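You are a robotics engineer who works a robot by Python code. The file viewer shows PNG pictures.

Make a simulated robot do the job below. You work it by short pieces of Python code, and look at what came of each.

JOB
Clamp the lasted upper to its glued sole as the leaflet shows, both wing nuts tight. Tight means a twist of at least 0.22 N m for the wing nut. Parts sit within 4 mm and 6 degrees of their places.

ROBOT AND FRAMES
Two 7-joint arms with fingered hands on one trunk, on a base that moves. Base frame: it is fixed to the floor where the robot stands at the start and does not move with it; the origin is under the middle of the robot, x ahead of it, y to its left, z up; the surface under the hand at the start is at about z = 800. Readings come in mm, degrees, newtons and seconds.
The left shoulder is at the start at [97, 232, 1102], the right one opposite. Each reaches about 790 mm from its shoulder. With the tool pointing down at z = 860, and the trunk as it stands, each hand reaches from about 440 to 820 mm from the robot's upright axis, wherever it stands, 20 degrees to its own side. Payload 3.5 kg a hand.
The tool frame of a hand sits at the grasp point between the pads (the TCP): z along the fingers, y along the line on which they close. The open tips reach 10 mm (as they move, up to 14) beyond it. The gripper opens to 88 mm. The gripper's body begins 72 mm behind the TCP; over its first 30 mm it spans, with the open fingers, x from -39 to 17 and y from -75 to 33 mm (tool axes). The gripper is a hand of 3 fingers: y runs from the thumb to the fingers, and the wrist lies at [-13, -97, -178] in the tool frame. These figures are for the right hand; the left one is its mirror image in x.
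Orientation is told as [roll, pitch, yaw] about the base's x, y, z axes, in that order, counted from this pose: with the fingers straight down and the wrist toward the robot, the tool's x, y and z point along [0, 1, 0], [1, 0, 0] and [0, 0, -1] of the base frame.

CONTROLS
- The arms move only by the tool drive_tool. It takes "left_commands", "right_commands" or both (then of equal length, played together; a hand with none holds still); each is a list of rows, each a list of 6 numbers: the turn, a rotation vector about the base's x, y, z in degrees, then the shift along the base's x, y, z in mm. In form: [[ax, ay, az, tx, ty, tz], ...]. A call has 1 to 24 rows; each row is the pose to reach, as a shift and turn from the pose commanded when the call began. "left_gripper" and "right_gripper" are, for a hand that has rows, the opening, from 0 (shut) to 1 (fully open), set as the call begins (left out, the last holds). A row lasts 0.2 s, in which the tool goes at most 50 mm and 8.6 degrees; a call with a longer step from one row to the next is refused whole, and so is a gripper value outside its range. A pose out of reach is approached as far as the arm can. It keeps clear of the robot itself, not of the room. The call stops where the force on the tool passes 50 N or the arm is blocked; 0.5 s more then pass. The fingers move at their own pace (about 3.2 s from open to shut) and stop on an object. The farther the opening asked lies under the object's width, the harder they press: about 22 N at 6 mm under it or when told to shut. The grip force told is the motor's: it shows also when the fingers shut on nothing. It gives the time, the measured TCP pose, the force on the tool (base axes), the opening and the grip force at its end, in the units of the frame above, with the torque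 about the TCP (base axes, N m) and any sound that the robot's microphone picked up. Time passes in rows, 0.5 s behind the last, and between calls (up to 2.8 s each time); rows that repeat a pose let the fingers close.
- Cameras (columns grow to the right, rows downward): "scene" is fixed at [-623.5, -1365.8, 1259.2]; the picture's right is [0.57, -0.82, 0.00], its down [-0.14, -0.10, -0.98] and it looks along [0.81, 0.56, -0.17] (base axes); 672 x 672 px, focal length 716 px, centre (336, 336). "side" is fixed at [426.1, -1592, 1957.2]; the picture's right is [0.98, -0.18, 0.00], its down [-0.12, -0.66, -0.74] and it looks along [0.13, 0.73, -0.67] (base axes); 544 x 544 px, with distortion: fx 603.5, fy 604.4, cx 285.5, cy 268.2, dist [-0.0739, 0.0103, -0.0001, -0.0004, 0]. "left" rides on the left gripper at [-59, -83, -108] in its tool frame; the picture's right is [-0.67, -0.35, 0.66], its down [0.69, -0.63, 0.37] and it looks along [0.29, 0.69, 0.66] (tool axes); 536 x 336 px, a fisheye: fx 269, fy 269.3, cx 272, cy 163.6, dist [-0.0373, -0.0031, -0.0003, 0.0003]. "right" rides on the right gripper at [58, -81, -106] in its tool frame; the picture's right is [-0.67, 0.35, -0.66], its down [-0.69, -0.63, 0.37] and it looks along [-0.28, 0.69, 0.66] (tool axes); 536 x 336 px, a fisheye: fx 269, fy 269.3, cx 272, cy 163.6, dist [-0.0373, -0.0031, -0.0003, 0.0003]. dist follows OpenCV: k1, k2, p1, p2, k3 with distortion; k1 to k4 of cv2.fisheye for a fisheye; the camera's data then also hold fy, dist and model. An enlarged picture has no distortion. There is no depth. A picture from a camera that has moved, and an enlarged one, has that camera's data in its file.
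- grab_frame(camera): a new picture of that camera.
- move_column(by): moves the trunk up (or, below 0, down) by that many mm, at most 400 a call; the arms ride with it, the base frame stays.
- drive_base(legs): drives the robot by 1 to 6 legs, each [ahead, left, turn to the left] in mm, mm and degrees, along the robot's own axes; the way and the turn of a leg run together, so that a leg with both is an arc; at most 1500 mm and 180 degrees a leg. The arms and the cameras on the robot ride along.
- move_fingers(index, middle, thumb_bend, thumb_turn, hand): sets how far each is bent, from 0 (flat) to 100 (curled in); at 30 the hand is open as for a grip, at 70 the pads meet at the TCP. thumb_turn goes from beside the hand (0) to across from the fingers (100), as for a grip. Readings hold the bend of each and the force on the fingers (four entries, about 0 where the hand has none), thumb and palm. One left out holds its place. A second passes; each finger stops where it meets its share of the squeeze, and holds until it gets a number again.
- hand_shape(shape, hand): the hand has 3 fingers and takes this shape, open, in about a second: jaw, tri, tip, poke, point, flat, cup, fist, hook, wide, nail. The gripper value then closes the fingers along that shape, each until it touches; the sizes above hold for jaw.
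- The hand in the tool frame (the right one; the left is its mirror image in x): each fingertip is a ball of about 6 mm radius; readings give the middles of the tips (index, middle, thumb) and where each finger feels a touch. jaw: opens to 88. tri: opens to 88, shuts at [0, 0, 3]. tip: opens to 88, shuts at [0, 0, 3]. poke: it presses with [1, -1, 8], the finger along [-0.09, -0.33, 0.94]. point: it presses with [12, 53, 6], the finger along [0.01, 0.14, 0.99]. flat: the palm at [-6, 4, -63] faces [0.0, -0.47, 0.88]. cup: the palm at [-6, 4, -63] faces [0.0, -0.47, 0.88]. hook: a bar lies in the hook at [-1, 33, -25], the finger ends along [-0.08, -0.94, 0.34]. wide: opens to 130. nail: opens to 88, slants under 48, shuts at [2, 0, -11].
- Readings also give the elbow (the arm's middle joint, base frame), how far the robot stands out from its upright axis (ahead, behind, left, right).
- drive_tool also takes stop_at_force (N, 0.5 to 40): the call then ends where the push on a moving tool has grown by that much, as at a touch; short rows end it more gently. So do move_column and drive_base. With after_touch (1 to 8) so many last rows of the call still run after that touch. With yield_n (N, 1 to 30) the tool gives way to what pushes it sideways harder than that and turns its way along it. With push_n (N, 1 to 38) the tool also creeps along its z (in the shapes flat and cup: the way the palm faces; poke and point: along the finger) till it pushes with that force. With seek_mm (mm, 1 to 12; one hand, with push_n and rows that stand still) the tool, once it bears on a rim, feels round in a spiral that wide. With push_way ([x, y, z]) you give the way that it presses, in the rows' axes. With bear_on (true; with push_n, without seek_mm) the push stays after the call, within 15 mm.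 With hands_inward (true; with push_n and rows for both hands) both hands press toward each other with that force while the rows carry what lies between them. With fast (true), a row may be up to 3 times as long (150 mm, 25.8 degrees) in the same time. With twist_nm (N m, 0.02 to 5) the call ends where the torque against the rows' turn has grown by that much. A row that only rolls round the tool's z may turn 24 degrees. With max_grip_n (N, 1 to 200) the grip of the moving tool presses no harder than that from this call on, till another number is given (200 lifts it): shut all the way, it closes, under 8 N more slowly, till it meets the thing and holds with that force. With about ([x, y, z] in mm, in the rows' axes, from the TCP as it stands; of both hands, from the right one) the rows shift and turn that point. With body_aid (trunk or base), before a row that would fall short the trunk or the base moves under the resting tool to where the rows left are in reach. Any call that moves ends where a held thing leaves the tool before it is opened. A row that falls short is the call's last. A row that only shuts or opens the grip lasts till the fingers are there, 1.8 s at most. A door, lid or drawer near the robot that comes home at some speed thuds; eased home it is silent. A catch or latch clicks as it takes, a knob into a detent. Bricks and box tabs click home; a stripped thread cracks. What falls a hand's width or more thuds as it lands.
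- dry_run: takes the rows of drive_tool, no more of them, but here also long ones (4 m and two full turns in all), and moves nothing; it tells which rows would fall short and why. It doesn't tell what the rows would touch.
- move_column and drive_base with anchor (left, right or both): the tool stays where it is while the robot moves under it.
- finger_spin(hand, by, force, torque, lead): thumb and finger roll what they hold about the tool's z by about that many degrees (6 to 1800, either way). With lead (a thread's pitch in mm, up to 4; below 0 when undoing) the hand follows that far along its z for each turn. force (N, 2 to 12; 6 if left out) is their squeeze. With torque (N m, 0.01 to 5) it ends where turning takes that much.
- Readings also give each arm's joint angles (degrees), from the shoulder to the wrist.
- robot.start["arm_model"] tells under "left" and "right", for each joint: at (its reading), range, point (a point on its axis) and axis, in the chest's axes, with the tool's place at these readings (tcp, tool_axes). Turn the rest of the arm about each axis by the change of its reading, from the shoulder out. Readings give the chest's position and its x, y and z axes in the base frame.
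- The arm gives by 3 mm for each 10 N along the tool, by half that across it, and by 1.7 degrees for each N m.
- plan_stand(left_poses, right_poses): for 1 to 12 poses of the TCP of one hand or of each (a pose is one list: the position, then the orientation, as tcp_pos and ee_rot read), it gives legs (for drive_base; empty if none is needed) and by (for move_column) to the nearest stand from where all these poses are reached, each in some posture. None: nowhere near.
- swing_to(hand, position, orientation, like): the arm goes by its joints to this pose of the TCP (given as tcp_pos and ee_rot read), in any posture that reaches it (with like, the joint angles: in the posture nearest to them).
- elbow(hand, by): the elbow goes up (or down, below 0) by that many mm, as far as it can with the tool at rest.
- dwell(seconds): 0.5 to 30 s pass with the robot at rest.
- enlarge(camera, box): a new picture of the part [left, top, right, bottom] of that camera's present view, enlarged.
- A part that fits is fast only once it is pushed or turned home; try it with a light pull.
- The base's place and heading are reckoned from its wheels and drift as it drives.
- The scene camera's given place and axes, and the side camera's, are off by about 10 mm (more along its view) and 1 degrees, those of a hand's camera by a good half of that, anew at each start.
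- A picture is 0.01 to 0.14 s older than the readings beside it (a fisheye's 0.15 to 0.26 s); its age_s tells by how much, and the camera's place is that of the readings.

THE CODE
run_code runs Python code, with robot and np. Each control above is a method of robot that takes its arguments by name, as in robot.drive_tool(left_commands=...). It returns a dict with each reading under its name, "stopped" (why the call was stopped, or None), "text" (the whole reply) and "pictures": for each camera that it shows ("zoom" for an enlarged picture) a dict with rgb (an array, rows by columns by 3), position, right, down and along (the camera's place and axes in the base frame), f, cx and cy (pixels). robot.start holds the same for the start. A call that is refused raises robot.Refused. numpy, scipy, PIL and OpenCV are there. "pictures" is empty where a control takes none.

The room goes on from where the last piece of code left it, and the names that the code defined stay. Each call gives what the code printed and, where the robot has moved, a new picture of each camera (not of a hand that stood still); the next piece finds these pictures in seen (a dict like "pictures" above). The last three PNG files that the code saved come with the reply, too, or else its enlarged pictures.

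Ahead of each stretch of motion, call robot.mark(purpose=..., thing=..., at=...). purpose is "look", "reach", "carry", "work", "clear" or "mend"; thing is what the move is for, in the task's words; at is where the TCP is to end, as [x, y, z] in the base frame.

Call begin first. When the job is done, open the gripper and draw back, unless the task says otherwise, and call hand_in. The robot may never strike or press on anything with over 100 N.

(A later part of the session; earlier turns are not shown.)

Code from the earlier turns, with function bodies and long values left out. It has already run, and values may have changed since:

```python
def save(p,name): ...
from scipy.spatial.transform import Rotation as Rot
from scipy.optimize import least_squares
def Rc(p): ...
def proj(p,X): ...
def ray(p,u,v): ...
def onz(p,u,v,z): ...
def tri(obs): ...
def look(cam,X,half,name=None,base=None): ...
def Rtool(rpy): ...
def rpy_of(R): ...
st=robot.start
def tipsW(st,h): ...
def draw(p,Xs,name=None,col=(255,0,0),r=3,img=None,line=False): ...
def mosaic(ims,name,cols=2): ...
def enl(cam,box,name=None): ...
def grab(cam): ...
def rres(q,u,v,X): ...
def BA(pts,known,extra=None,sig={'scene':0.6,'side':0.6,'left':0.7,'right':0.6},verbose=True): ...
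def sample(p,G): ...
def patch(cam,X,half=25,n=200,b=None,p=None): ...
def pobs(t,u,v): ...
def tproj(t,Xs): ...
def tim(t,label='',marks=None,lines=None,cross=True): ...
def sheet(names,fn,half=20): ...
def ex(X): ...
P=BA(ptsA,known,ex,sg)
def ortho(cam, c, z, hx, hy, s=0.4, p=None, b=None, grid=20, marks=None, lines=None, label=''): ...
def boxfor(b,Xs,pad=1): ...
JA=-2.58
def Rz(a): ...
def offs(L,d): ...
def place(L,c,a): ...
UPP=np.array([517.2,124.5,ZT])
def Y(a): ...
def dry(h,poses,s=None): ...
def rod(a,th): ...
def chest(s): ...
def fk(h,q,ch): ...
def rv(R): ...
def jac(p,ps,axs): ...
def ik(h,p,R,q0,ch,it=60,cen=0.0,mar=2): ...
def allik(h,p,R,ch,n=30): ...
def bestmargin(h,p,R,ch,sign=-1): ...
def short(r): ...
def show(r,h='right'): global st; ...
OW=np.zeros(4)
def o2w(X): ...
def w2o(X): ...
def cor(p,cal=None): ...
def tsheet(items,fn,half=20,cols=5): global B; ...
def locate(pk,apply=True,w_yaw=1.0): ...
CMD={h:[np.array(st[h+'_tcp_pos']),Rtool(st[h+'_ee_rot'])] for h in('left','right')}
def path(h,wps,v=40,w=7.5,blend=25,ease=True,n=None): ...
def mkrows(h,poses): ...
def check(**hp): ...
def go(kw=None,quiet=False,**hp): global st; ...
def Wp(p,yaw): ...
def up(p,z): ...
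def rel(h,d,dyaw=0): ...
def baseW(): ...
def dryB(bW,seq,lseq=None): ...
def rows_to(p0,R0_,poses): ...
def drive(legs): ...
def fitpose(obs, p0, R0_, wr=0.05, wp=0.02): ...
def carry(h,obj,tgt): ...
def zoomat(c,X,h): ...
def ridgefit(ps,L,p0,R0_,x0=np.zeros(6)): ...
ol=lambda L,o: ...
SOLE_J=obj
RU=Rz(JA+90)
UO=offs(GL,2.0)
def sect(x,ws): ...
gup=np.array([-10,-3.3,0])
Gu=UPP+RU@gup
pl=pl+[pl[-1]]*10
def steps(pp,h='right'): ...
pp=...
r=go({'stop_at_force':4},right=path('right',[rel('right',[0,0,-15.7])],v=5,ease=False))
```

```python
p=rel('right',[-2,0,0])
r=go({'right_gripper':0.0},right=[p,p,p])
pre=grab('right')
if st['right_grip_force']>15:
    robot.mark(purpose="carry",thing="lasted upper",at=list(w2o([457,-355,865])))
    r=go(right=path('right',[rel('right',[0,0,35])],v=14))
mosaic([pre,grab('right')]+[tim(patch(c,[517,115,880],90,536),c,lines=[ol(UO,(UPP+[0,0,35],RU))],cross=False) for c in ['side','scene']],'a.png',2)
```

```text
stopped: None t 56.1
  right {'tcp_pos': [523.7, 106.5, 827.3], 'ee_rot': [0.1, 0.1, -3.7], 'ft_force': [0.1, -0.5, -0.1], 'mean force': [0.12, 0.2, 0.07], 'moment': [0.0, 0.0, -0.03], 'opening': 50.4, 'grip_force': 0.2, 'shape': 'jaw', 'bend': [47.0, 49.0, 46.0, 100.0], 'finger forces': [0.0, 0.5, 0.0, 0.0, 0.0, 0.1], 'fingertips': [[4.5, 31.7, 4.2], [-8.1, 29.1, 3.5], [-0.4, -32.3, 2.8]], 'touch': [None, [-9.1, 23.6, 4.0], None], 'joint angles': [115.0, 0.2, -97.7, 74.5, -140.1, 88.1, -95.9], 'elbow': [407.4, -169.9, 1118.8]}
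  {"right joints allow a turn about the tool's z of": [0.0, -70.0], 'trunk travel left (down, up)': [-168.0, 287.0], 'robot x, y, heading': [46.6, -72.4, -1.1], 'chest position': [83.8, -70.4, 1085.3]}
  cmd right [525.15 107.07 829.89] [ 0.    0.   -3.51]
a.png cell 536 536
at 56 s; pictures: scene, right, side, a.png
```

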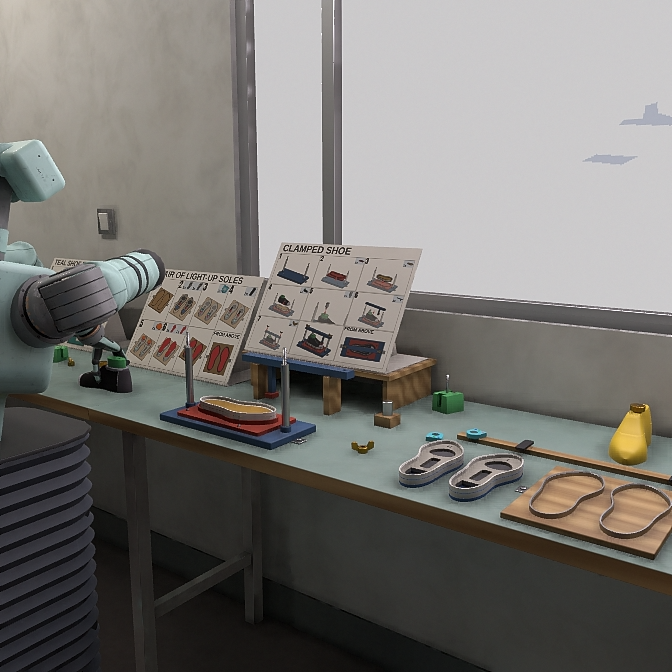

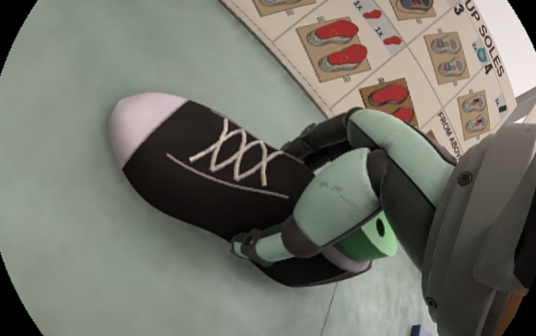

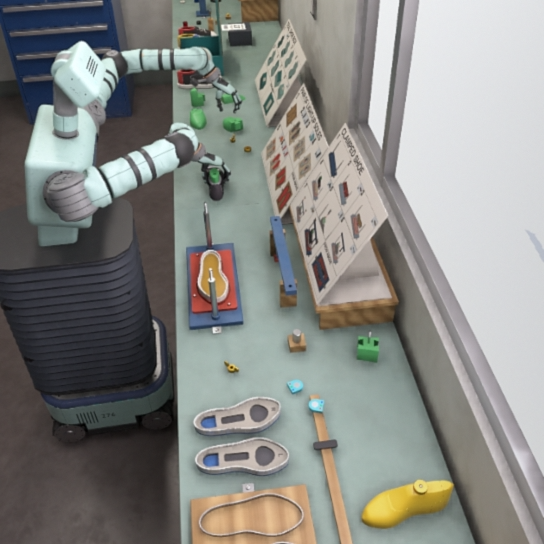

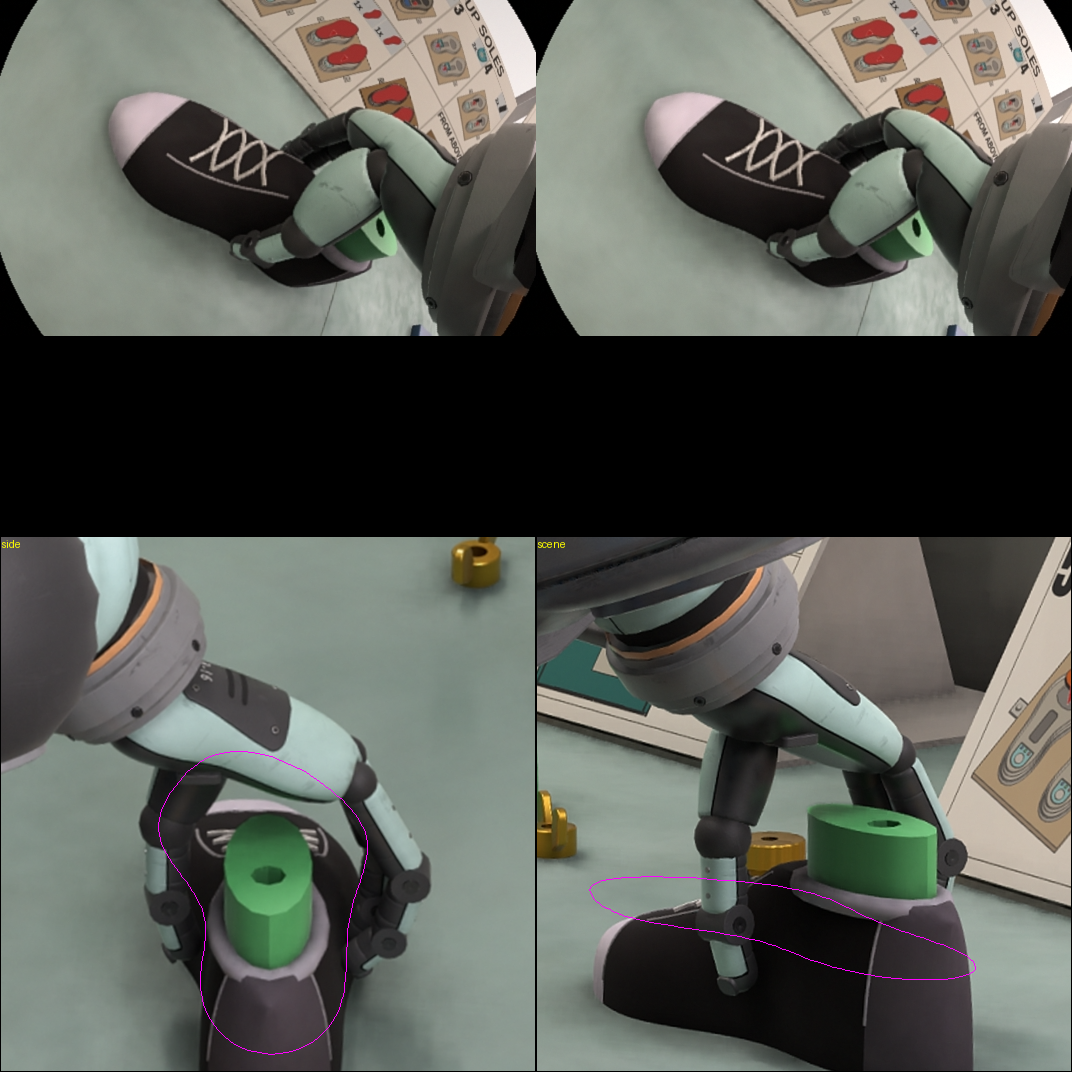

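```python
p=rel('right',[0,0,0])
r=go({'right_gripper':0.0},right=[p])
pre=grab('right')
if st['right_grip_force']>15:
    robot.mark(purpose="carry",thing="lasted upper",at=list(w2o([457,-355,865])))
    r=go(right=path('right',[rel('right',[0,0,35])],v=14))
mosaic([pre,grab('right')]+[tim(patch(c,[517,115,880],90,536),c,lines=[ol(UO,(UPP+[0,0,35],RU))],cross=False) for c in ['side','scene']],'a.png',2)
```

```text
stopped: None t 57.6
  right {'tcp_pos': [523.3, 107.0, 827.5], 'ee_rot': [0.1, 0.1, -3.7], 'ft_force': [1.6, -2.3, 0.6], 'mean force': [0.69, -0.66, 0.14], 'moment': [0.0, -0.03, -0.04], 'opening': 37.8, 'grip_force': 21.9, 'shape': 'jaw', 'bend': [50.0, 51.0, 57.0, 100.0], 'finger forces': [13.7, 8.6, 0.1, 0.1, 21.0, 0.1], 'fingertips': [[4.4, 28.0, 3.3], [-9.8, 26.5, 2.5], [0.9, -25.5, 1.9]], 'touch': [[5.4, 25.2, 4.4], [-10.5, 24.1, 4.2], [0.2, -23.0, 2.9]], 'joint angles': [115.1, 0.1, -97.7, 74.5, -140.1, 88.2, -95.9], 'elbow': [405.8, -167.7, 1120.8]}
  {"right joints allow a turn about the tool's z of": [0.0, -70.0], 'trunk travel left (down, up)': [-168.0, 287.0], 'robot x, y, heading': [46.6, -72.4, -1.1], 'chest position': [84.1, -70.5, 1085.2]}
  cmd right [525.15 107.07 829.89] [ 0.    0.   -3.51]
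stopped: None t 58.9
  right {'tcp_pos': [523.1, 107.7, 863.1], 'ee_rot': [0.1, 0.2, -3.6], 'ft_force': [0.0, 0.1, -3.2], 'moment': [-0.04, 0.0, -0.02], 'opening': 36.9, 'grip_force': 21.8, 'shape': 'jaw', 'bend': [50.0, 51.0, 55.0, 100.0], 'finger forces': [13.3, 8.0, 0.1, 0.0, 21.2, 0.0], 'fingertips': [[4.4, 28.0, 3.3], [-9.8, 26.5, 2.5], [0.9, -25.5, 1.9]], 'touch': [[5.4, 25.2, 4.2], [-10.5, 23.4, 4.8], [1.0, -22.7, 4.0]], 'joint angles': [119.1, 2.4, -95.6, 76.5, -137.2, 89.9, -98.0], 'elbow': [405.5, -168.5, 1145.8]}
  {"right joints allow a turn about the tool's z of": [0.0, -70.0], 'trunk travel left (down, up)': [-168.0, 287.0], 'robot x, y, heading': [46.6, -72.4, -1.1], 'chest position': [84.2, -70.3, 1085.2]}
  cmd right [525.15 107.07 864.89] [ 0.    0.   -3.51]
a.png cell 536 536
at 59 s; pictures: scene, right, side, a.png
```

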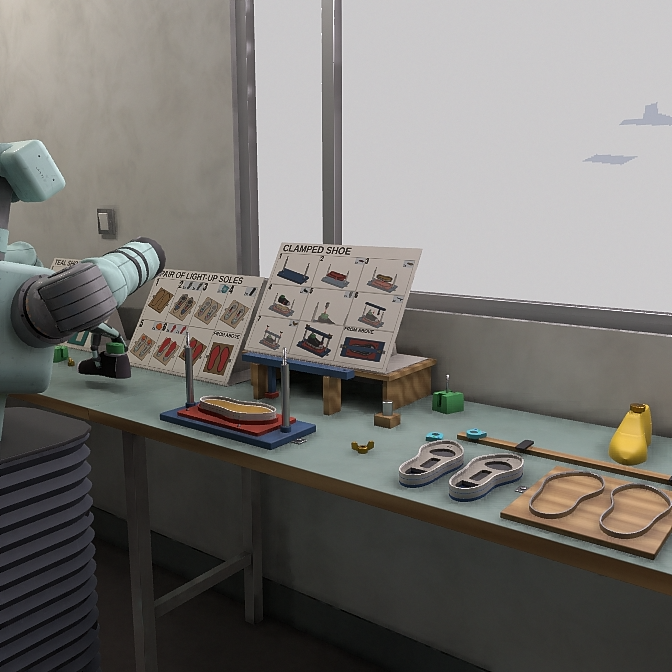

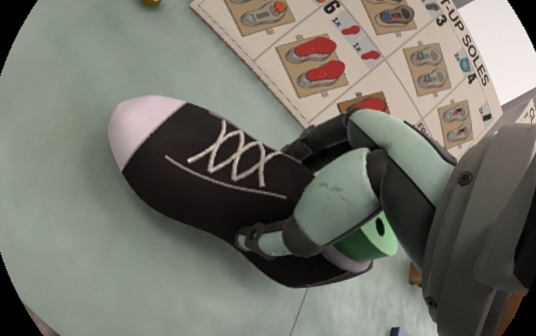

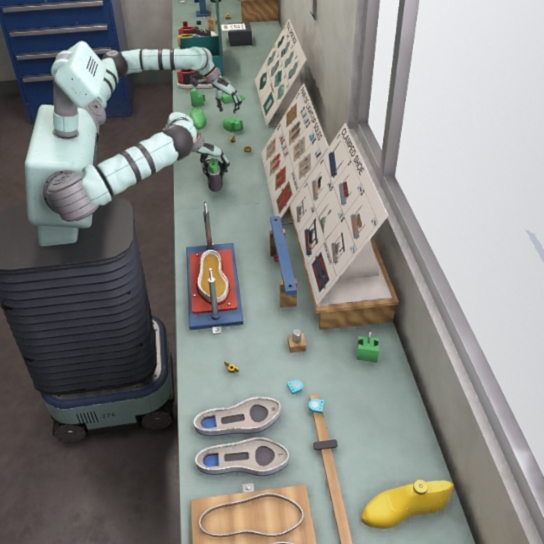

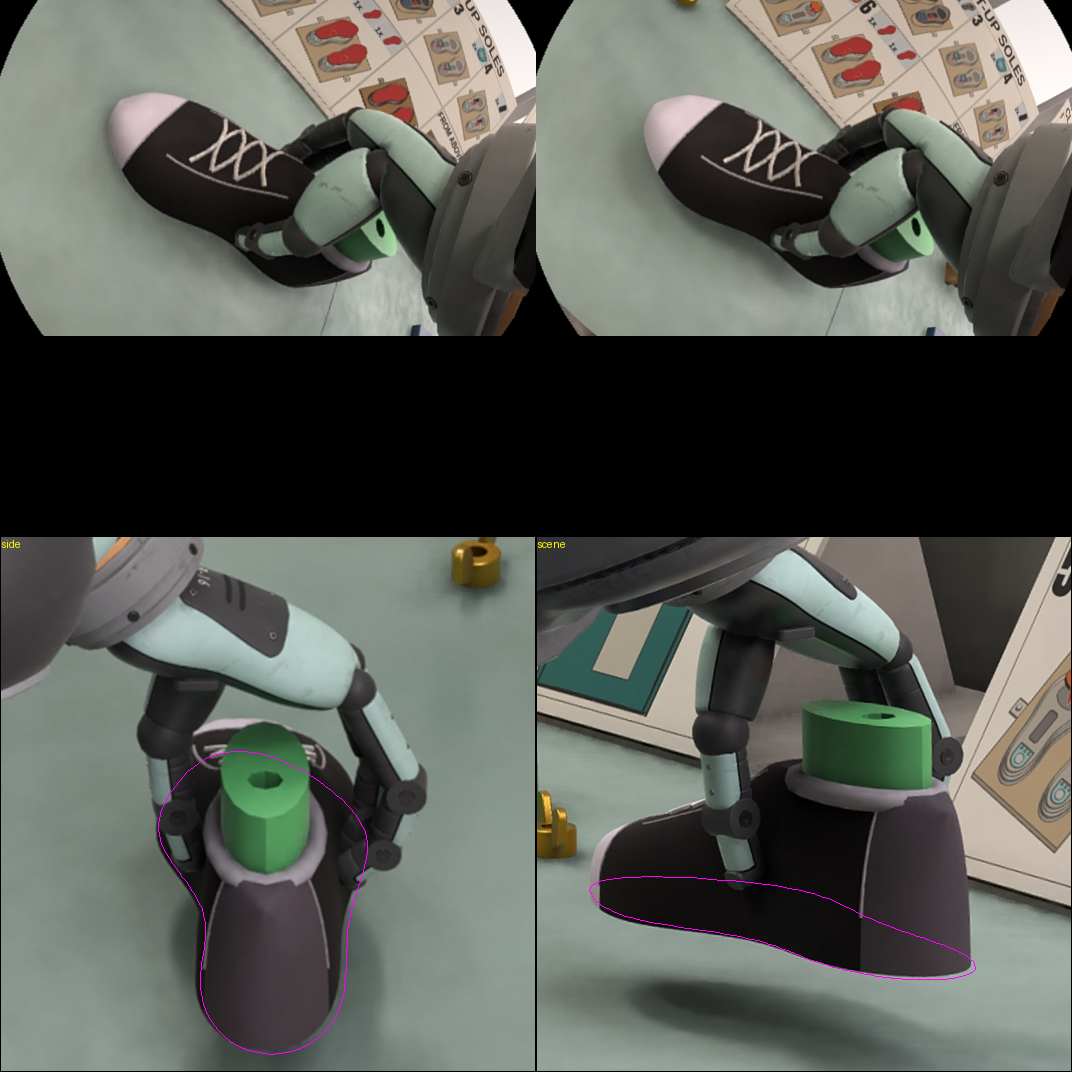

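```python
obj0=(UPP+[-1.2,0.3,35],Rot.from_rotvec([-0.8,0,0],degrees=True).as_matrix()@RU)
SJ=up(SOLE_J[0],0);RS=Rz(JA-90-0.95)
tgt=[carry('right',obj0,o) for o in [(up(UPP,920)-[0,10,0],Rz(JA+90-7)),([512,-30,1005],Rz(JA+90-36)),([480,-225,1022],Rz(JA+90-98)),(up(SJ,1012),Rz(JA+90-168)),(up(SJ,960),RS),(up(SJ,860),RS)]]
pp=path('right',tgt,v=40,w=7.8,blend=15)
print(steps(pp))
# clearance of the upper's footprint to the posts
Rw=Rz(OW[3]);p0=o2w(CMD['right'][0]);R0w=Rw@CMD['right'][1];U0=(ol(UO,obj0)-p0)@R0w
for p,R in pp:
    W=o2w(p)+U0@(Rw@R).T
    print(round(W[:,2].min()),round(min(np.hypot(np.hypot(*(W[:,:2]-P[n][:2]).T),np.maximum(0,W[:,2]-986)).min() for n in('rodL','rodR'))),end=' | ')
if check(right=pp):
    r=go(right=pp)
    mosaic([tim(patch(c,up(SJ,880),100,700),c,lines=[ol(UO,(up(SJ,860),RS))],marks=[up(SJ,940)+RS@[-55.3,0,0]],cross=False) for c in ['side','scene']],'a.png',2)
```

```text
(np.float64(7.63306331535665), np.float64(39.1436864382879))
855 259 | 894 254 | 926 239 | 947 208 | 966 177 | 986 147 | 1003 121 | 1007 105 | 1009 91 | 1011 78 | 1013 65 | 1016 52 | 1018 39 | 1020 34 | 1021 41 | 1021 37 | 1020 34 | 1019 34 | 1018 36 | 1017 39 | 1016 41 | 1014 43 | 1013 47 | 1011 52 | 989 46 | 957 44 | 919 44 | 880 44 | 860 44 | 29 rows; every row is in reach
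right fingertips at the last pose, as now bent (base frame): [[423.0, -366.0, 884.0], [425.0, -352.0, 884.0], [477.0, -366.0, 885.0]]
stopped: None t 65.7
  right {'tcp_pos': [451.3, -366.6, 887.8], 'ee_rot': [1.1, 0.3, 175.5], 'ft_force': [0.0, -1.3, -3.5], 'moment': [0.0, 0.07, 0.01], 'opening': 36.8, 'grip_force': 21.9, 'shape': 'jaw', 'bend': [51.0, 52.0, 55.0, 100.0], 'finger forces': [13.2, 7.9, 0.0, 0.0, 21.0, 0.0], 'fingertips': [[3.8, 26.9, 3.2], [-10.0, 26.3, 3.1], [-0.1, -27.4, 2.1]], 'touch': [[5.3, 23.1, 4.2], [-9.9, 23.5, 4.2], [-0.5, -23.0, 3.1]], 'joint angles': [101.3, 74.7, -96.7, 102.8, -93.9, 118.5, 6.8], 'elbow': [336.4, -533.1, 1156.9]}
  {"right joints allow a turn about the tool's z of": [130.0, -140.0], 'trunk travel left (down, up)': [-168.0, 287.0], 'robot x, y, heading': [46.6, -72.4, -1.1], 'chest position': [85.5, -72.0, 1087.0]}
  cmd right [ 452.93 -363.52  888.46] [  0.8    0.04 175.54]
a.png cell 700 700
at 66 s; pictures: scene, right, side, a.png
```

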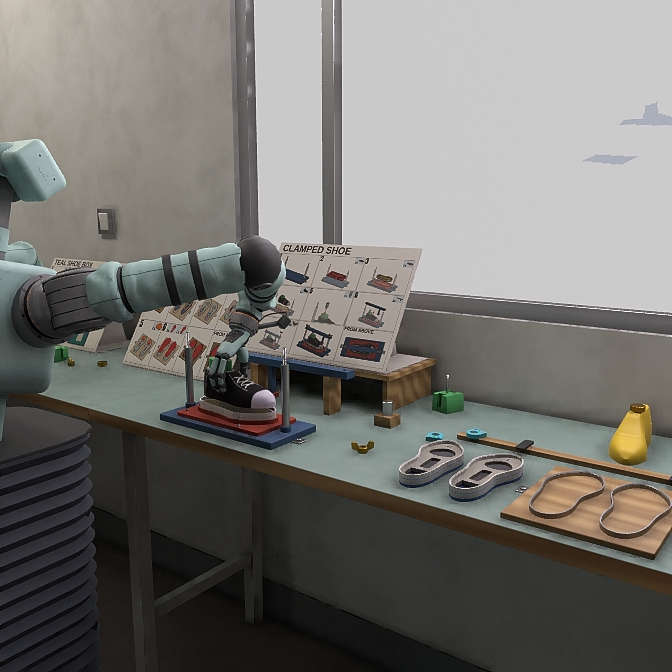

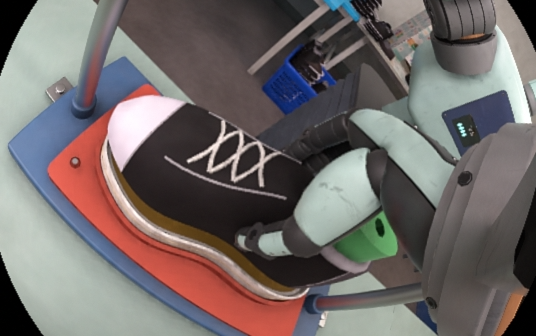

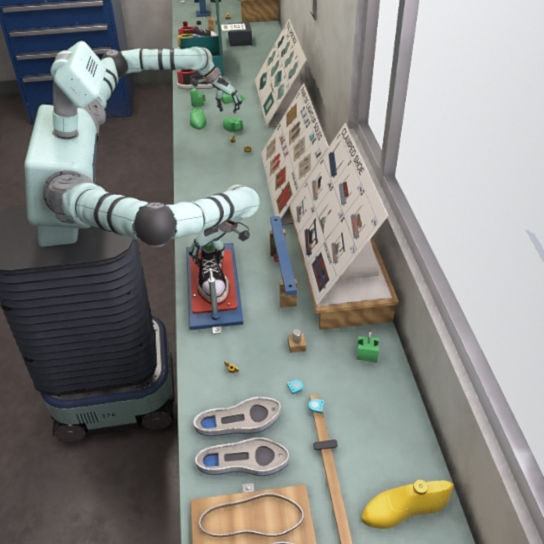

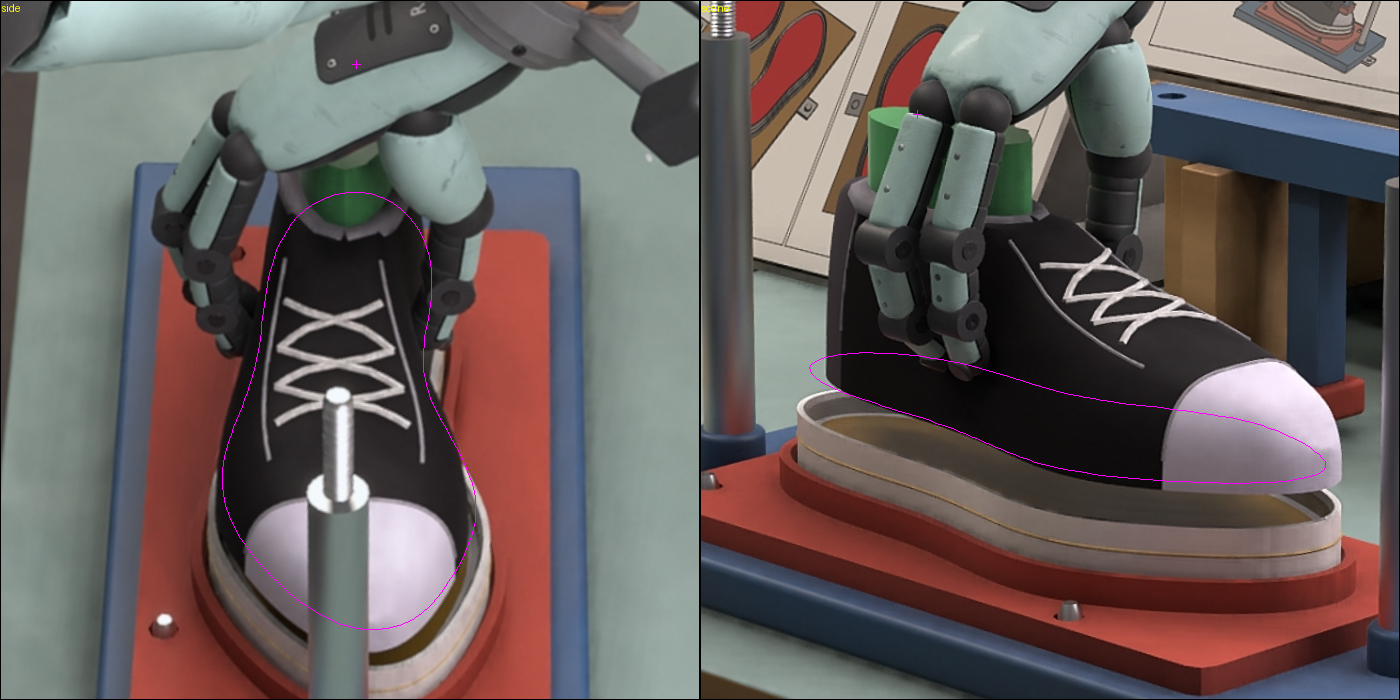

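```python
from scipy.interpolate import splprep,splev
def dense(L,n=1200):
    tck,u=splprep(np.vstack([L,L[:1]]).T,s=0,per=1);return np.array(splev(np.linspace(0,1,n),tck)).T
UD=dense(UO)
def edgefit(obs,Ld,p0,R0_,wr=(.1,.5,.1)):
    rays=[ray(cor(p),u,v) for p,u,v in obs]
    def f(x):
        W=p0+x[:3]+Ld@(Rot.from_rotvec(x[3:],degrees=True).as_matrix()@R0_).T;r=[]
        for o,d in rays:
            c=np.cross(W-o,d);i=np.argmin((c*c).sum(1));t=W[(i+1)%len(W)]-W[i-1];n=np.cross(t,d);n/=np.linalg.norm(n)+1e-9;r.append((W[i]-o)@n)
        return np.concatenate([r,x[3:]*np.array(wr)])
    s=least_squares(f,np.zeros(6),diff_step=None);print(p0+s.x[:3],s.x[3:],s.fun[:-3])
    return p0+s.x[:3],Rot.from_rotvec(s.x[3:],degrees=True).as_matrix()@R0_
tt={c:patch(c,up(SJ,880),100,700) for c in['side','scene']}
obs=[pobs(tt['scene'],u-700,v) for u,v in[(827,374),(850,396),(900,413),(950,431),(1000,453),(1050,473),(1100,484),(1163,490),(1230,493),(1290,492),(1330,486),(1341,474)]]+[pobs(tt['side'],u,v) for u,v in[(400,648),(430,622),(455,578),(470,525),(218,495),(243,570),(300,625)]]
obj=edgefit(obs,UD,up(SJ,859)+[-2,-7,0],RS)
mosaic([tim(tt[c],c,lines=[ol(UO,obj)],cross=False) for c in ['side','scene']],'a.png',2);print(SJ)
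```

```text
[ 459.5  -372.51  859.12] [ 0.16 -0.17 -0.61] [-0.12 -0.01 -0.42  0.03  0.35  0.32  0.22 -0.1  -0.25 -0.29 -0.08 -0.08  0.95  0.24 -0.75 -0.33 -0.15 -0.04 -0.53]
a.png cell 700 700
[ 460.75 -365.43    0.  ]
at 66 s; pictures: a.png
```

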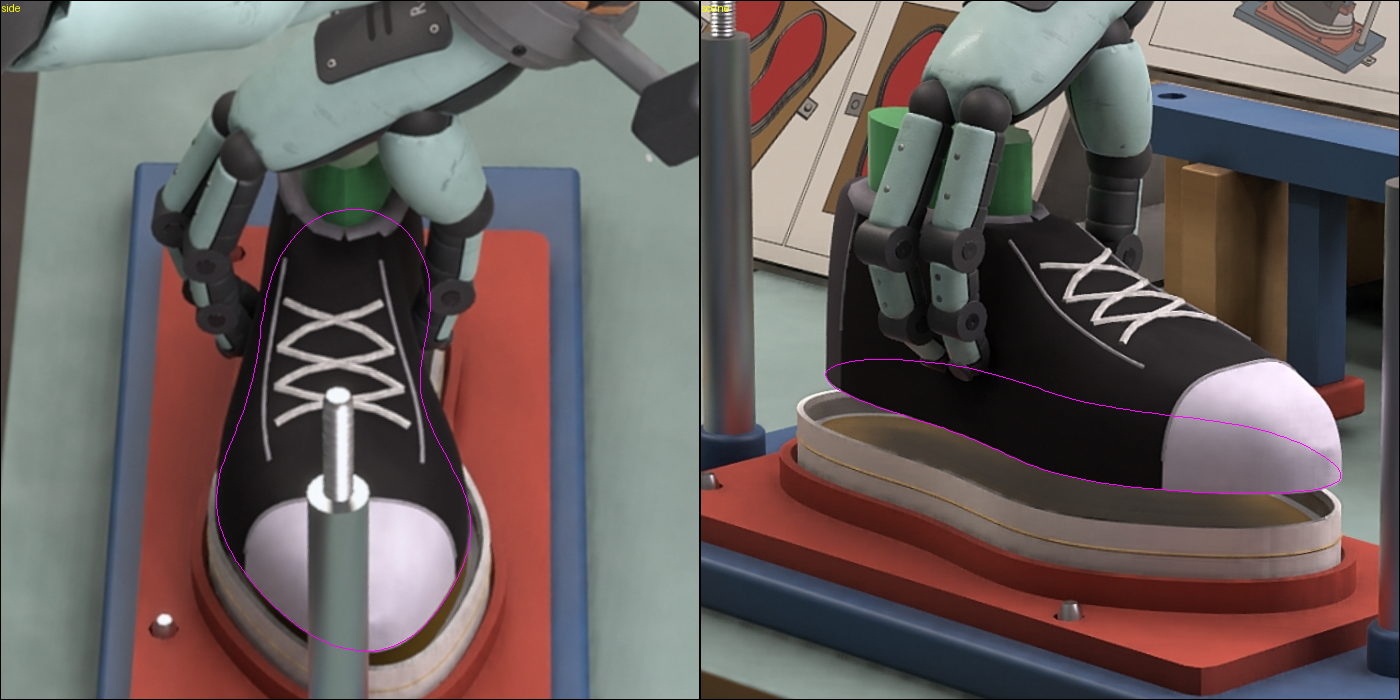

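```python
r=go(right=path('right',[carry('right',obj,(up(SJ,851),RS))],v=5))
tt={c:patch(c,up(SJ,865),90,700) for c in['side','scene','right']}
mosaic([tim(tt[c],c,lines=[ol(UO,(up(SJ,851),RS))] if c!='right' else None,cross=False) for c in tt],'a.png',2)
```

```text
stopped: None t 66.7
  right {'tcp_pos': [453.2, -357.3, 879.2], 'ee_rot': [1.2, 0.2, 176.0], 'ft_force': [-0.1, 0.4, -3.4], 'moment': [0.01, 0.04, -0.01], 'opening': 36.8, 'grip_force': 22.1, 'shape': 'jaw', 'bend': [51.0, 52.0, 55.0, 100.0], 'finger forces': [13.1, 7.8, 0.0, 0.0, 21.1, 0.0], 'fingertips': [[3.8, 26.9, 3.2], [-10.0, 26.3, 3.1], [-0.1, -27.4, 2.1]], 'touch': [[4.9, 24.2, 4.2], [-9.4, 23.2, 3.7], [-0.1, -23.3, 2.4]], 'joint angles': [100.3, 73.1, -96.2, 102.7, -93.7, 117.2, 8.2], 'elbow': [339.3, -523.4, 1151.6]}
  {"right joints allow a turn about the tool's z of": [130.0, -150.0], 'trunk travel left (down, up)': [-168.0, 287.0], 'robot x, y, heading': [46.6, -72.4, -1.1], 'chest position': [85.6, -71.9, 1087.0]}
  cmd right [ 454.21 -356.41  880.3 ] [  0.97  -0.13 176.14]
a.png cell 700 700
at 67 s; pictures: scene, right, side, a.png
```

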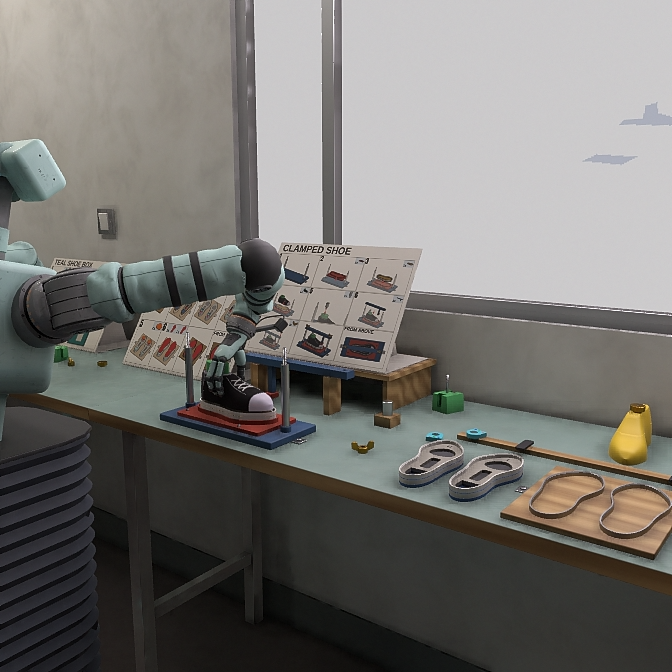

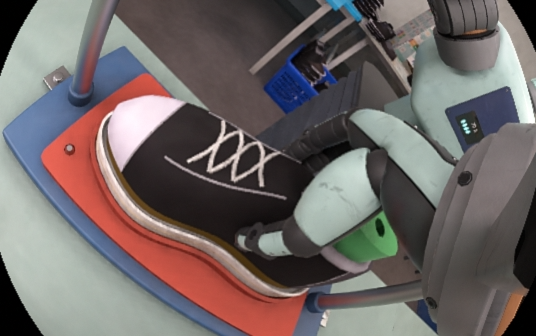

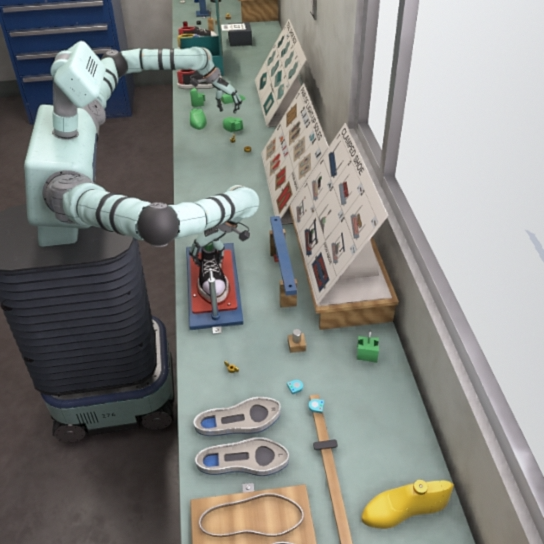

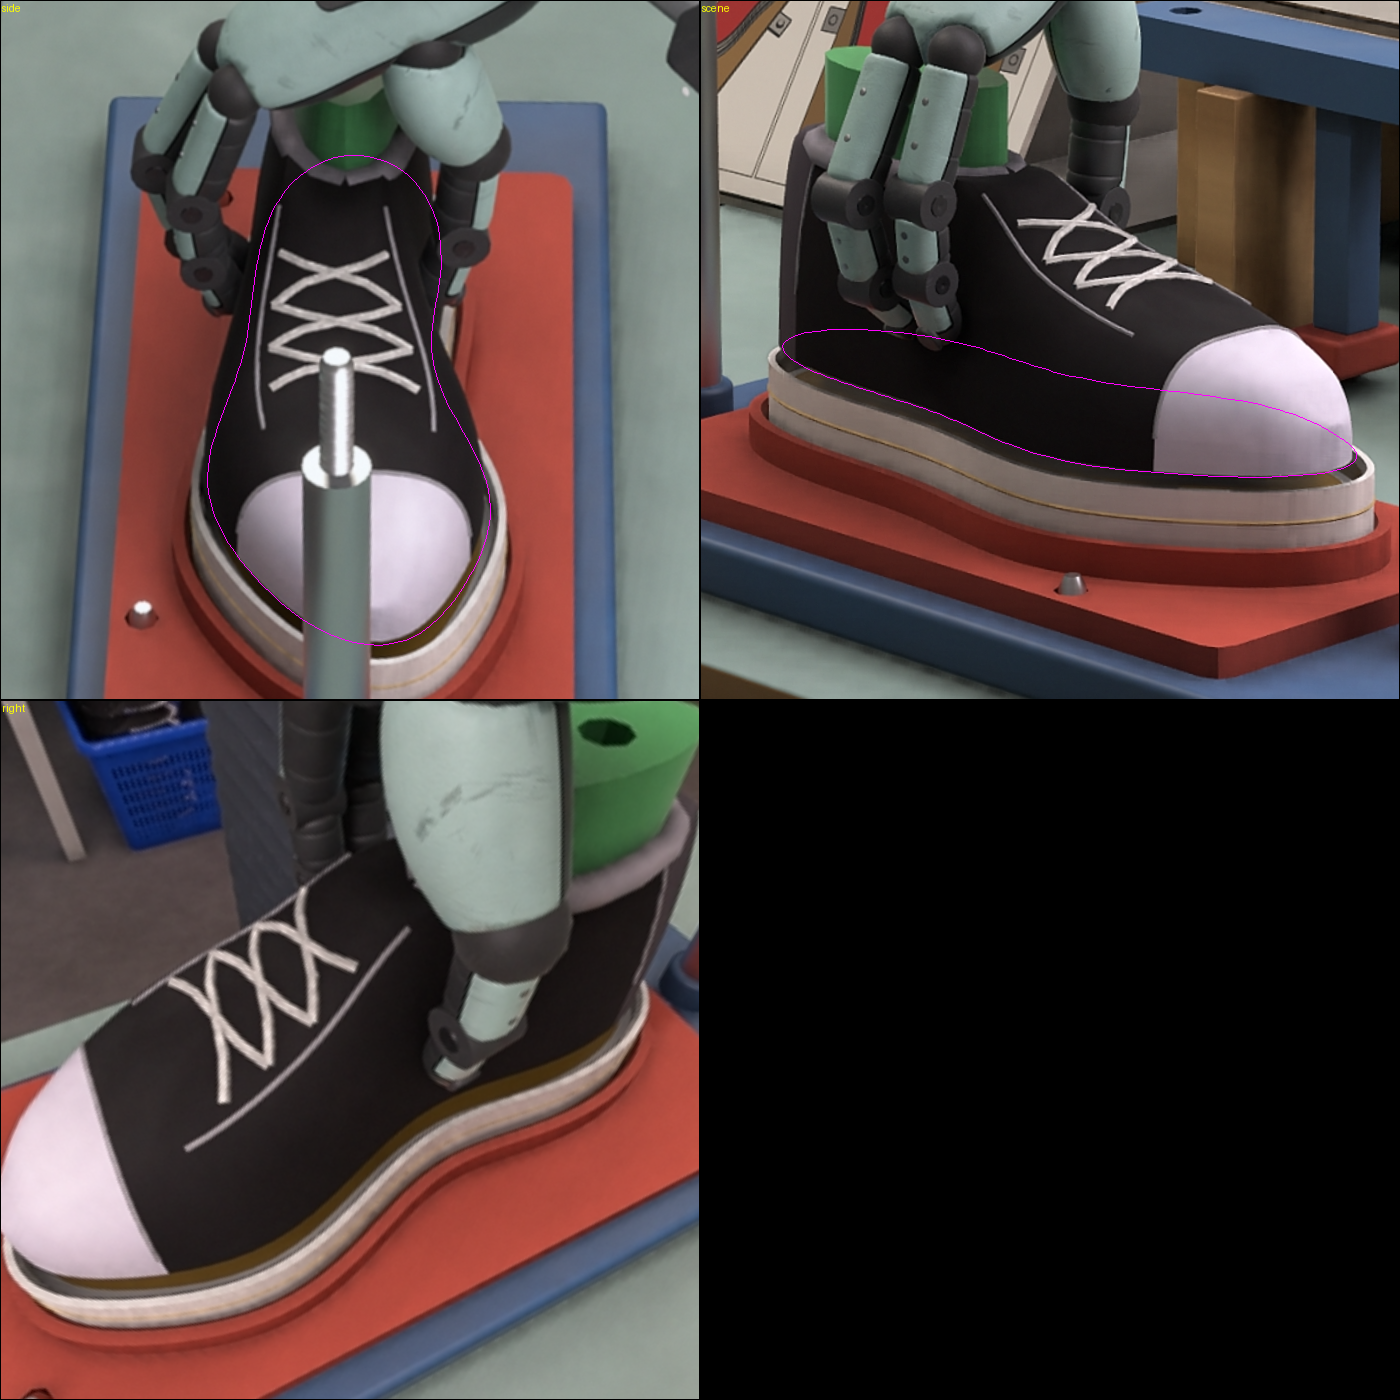

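```python
r=go({'stop_at_force':7},right=path('right',[rel('right',[0.5,-0.6,-2]),rel('right',[0.5,-0.6,-15])],v=3,blend=0))
tt={c:patch(c,up(SJ,865),90,700) for c in['side','scene','right']}
mosaic([tim(tt[c],c,cross=False) for c in tt],'a.png',2)
```

```text
stopped: stopped in row 7 (right hand): the force on the tool changed by as much as was asked; the commanded pose now lies on the row's line, as far along as the tool got t 68.5
  right {'tcp_pos': [453.8, -358.2, 871.8], 'ee_rot': [1.1, 0.2, 176.0], 'ft_force': [0.9, -0.7, -2.4], 'moment': [0.01, -0.02, 0.01], 'opening': 36.8, 'grip_force': 21.9, 'shape': 'jaw', 'bend': [51.0, 52.0, 55.0, 100.0], 'finger forces': [12.7, 7.8, 0.0, 0.0, 21.1, 0.0], 'fingertips': [[3.8, 26.9, 3.2], [-10.0, 26.3, 3.1], [-0.1, -27.4, 2.1]], 'touch': [[5.1, 24.3, 3.5], [-9.5, 22.8, 3.3], [0.0, -24.4, 2.7]], 'joint angles': [99.3, 72.6, -96.2, 102.3, -93.8, 116.3, 8.3], 'elbow': [345.5, -525.4, 1147.4]}
  {"right joints allow a turn about the tool's z of": [120.0, -150.0], 'trunk travel left (down, up)': [-168.0, 286.0], 'robot x, y, heading': [46.6, -72.4, -1.1], 'chest position': [85.5, -72.0, 1086.9], 'stopped in row 7 (right hand)': "the force on the tool changed by as much as was asked; the commanded pose now lies on the row's line, as far along as the tool got"}
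  cmd right [ 453.8 -358.2  871.8] [  0.97  -0.13 176.14]
a.png cell 700 700
at 69 s; pictures: scene, right, side, a.png
```

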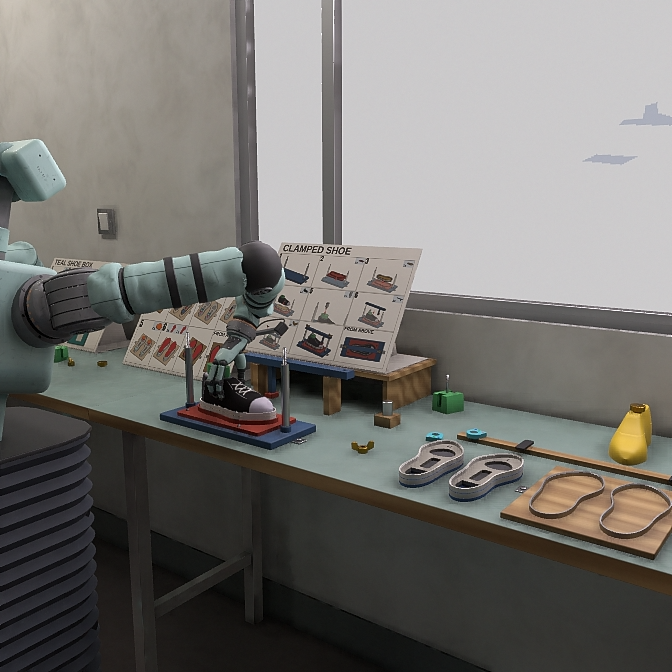

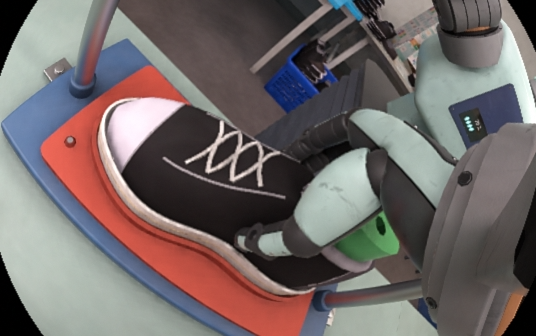

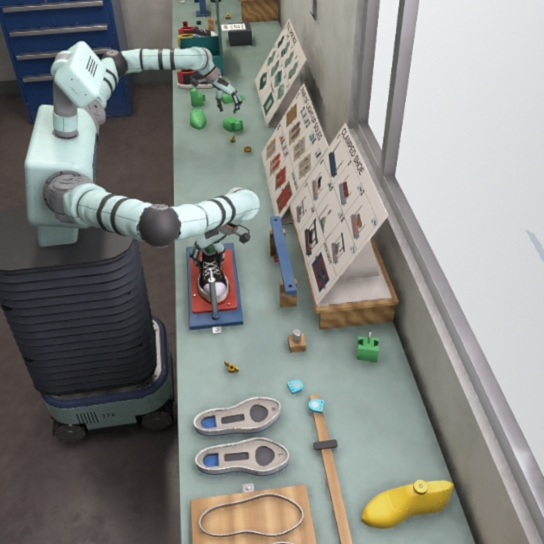

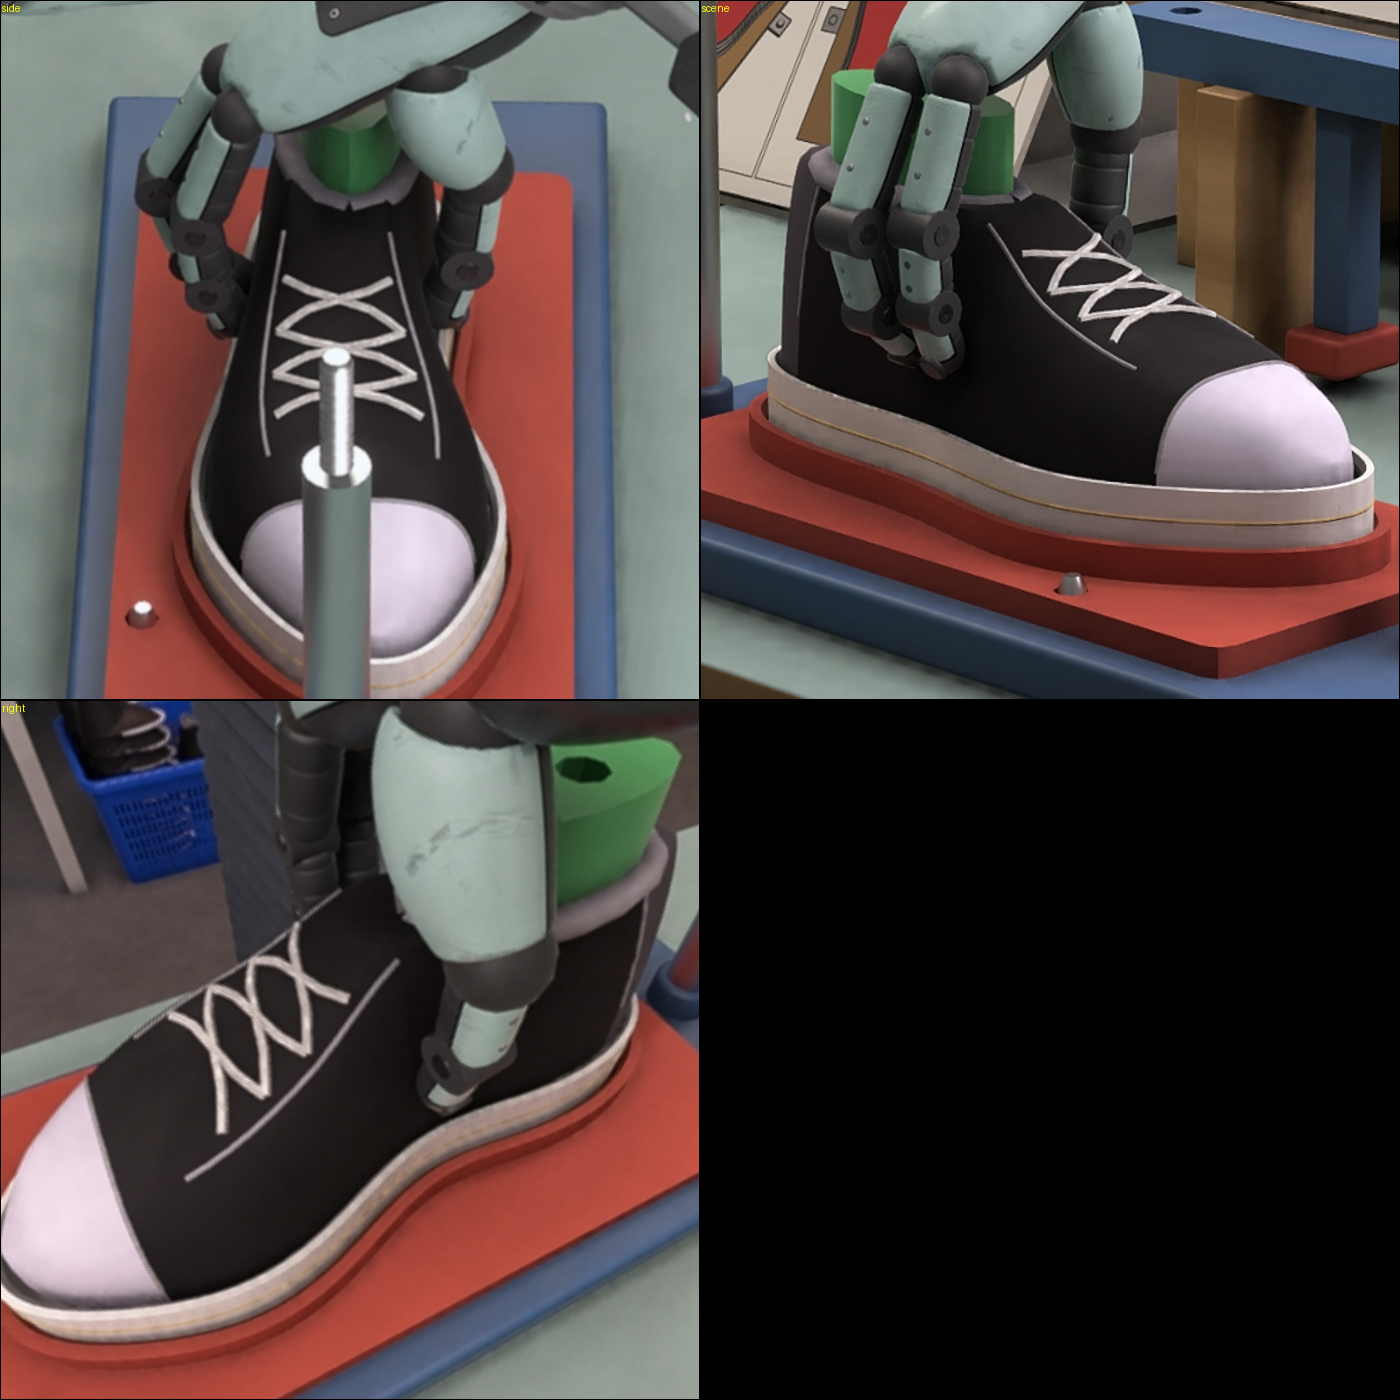

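```python
robot.mark(purpose="work",thing="lasted upper",at=list(CMD['right'][0]+[0,-1,-4]))
Rx=Rot.from_rotvec([-1,0,0],degrees=True).as_matrix()
p1=(CMD['right'][0]+[0,-0.9,-0.5],Rx@CMD['right'][1])
r=go({'stop_at_force':14},right=[p1,(p1[0]+[0,0,-1.7],p1[1]),(p1[0]+[0,0,-3.4],p1[1]),(p1[0]+[0,0,-5],p1[1])])
tt={c:patch(c,up(SJ,865),90,700) for c in['side','scene']}
mosaic([tim(tt[c],c,cross=False) for c in tt],'a.png',2)
```

```text
stopped: None t 69.6
  right {'tcp_pos': [453.3, -358.5, 867.5], 'ee_rot': [2.3, 0.2, 175.8], 'ft_force': [-0.7, -1.3, 2.3], 'moment': [-0.01, 0.02, -0.01], 'opening': 37.2, 'grip_force': 22.3, 'shape': 'jaw', 'bend': [51.0, 52.0, 56.0, 100.0], 'finger forces': [13.5, 8.4, 0.1, 0.1, 21.8, 0.0], 'fingertips': [[3.8, 26.9, 3.2], [-8.5, 25.6, 3.4], [-1.0, -26.7, 2.0]], 'touch': [[4.5, 24.0, 3.9], [-8.9, 23.2, 2.8], [-1.3, -24.3, 2.9]], 'joint angles': [99.0, 72.1, -96.6, 102.2, -94.5, 116.1, 9.2], 'elbow': [344.5, -523.7, 1148.5]}
  {"right joints allow a turn about the tool's z of": [120.0, -150.0], 'trunk travel left (down, up)': [-168.0, 286.0], 'robot x, y, heading': [46.6, -72.4, -1.1], 'chest position': [83.1, -72.1, 1087.2]}
  cmd right [ 453.8 -359.1  866.3] [  1.96  -0.06 176.14]
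a.png cell 700 700
at 70 s; pictures: scene, right, side, a.png
```

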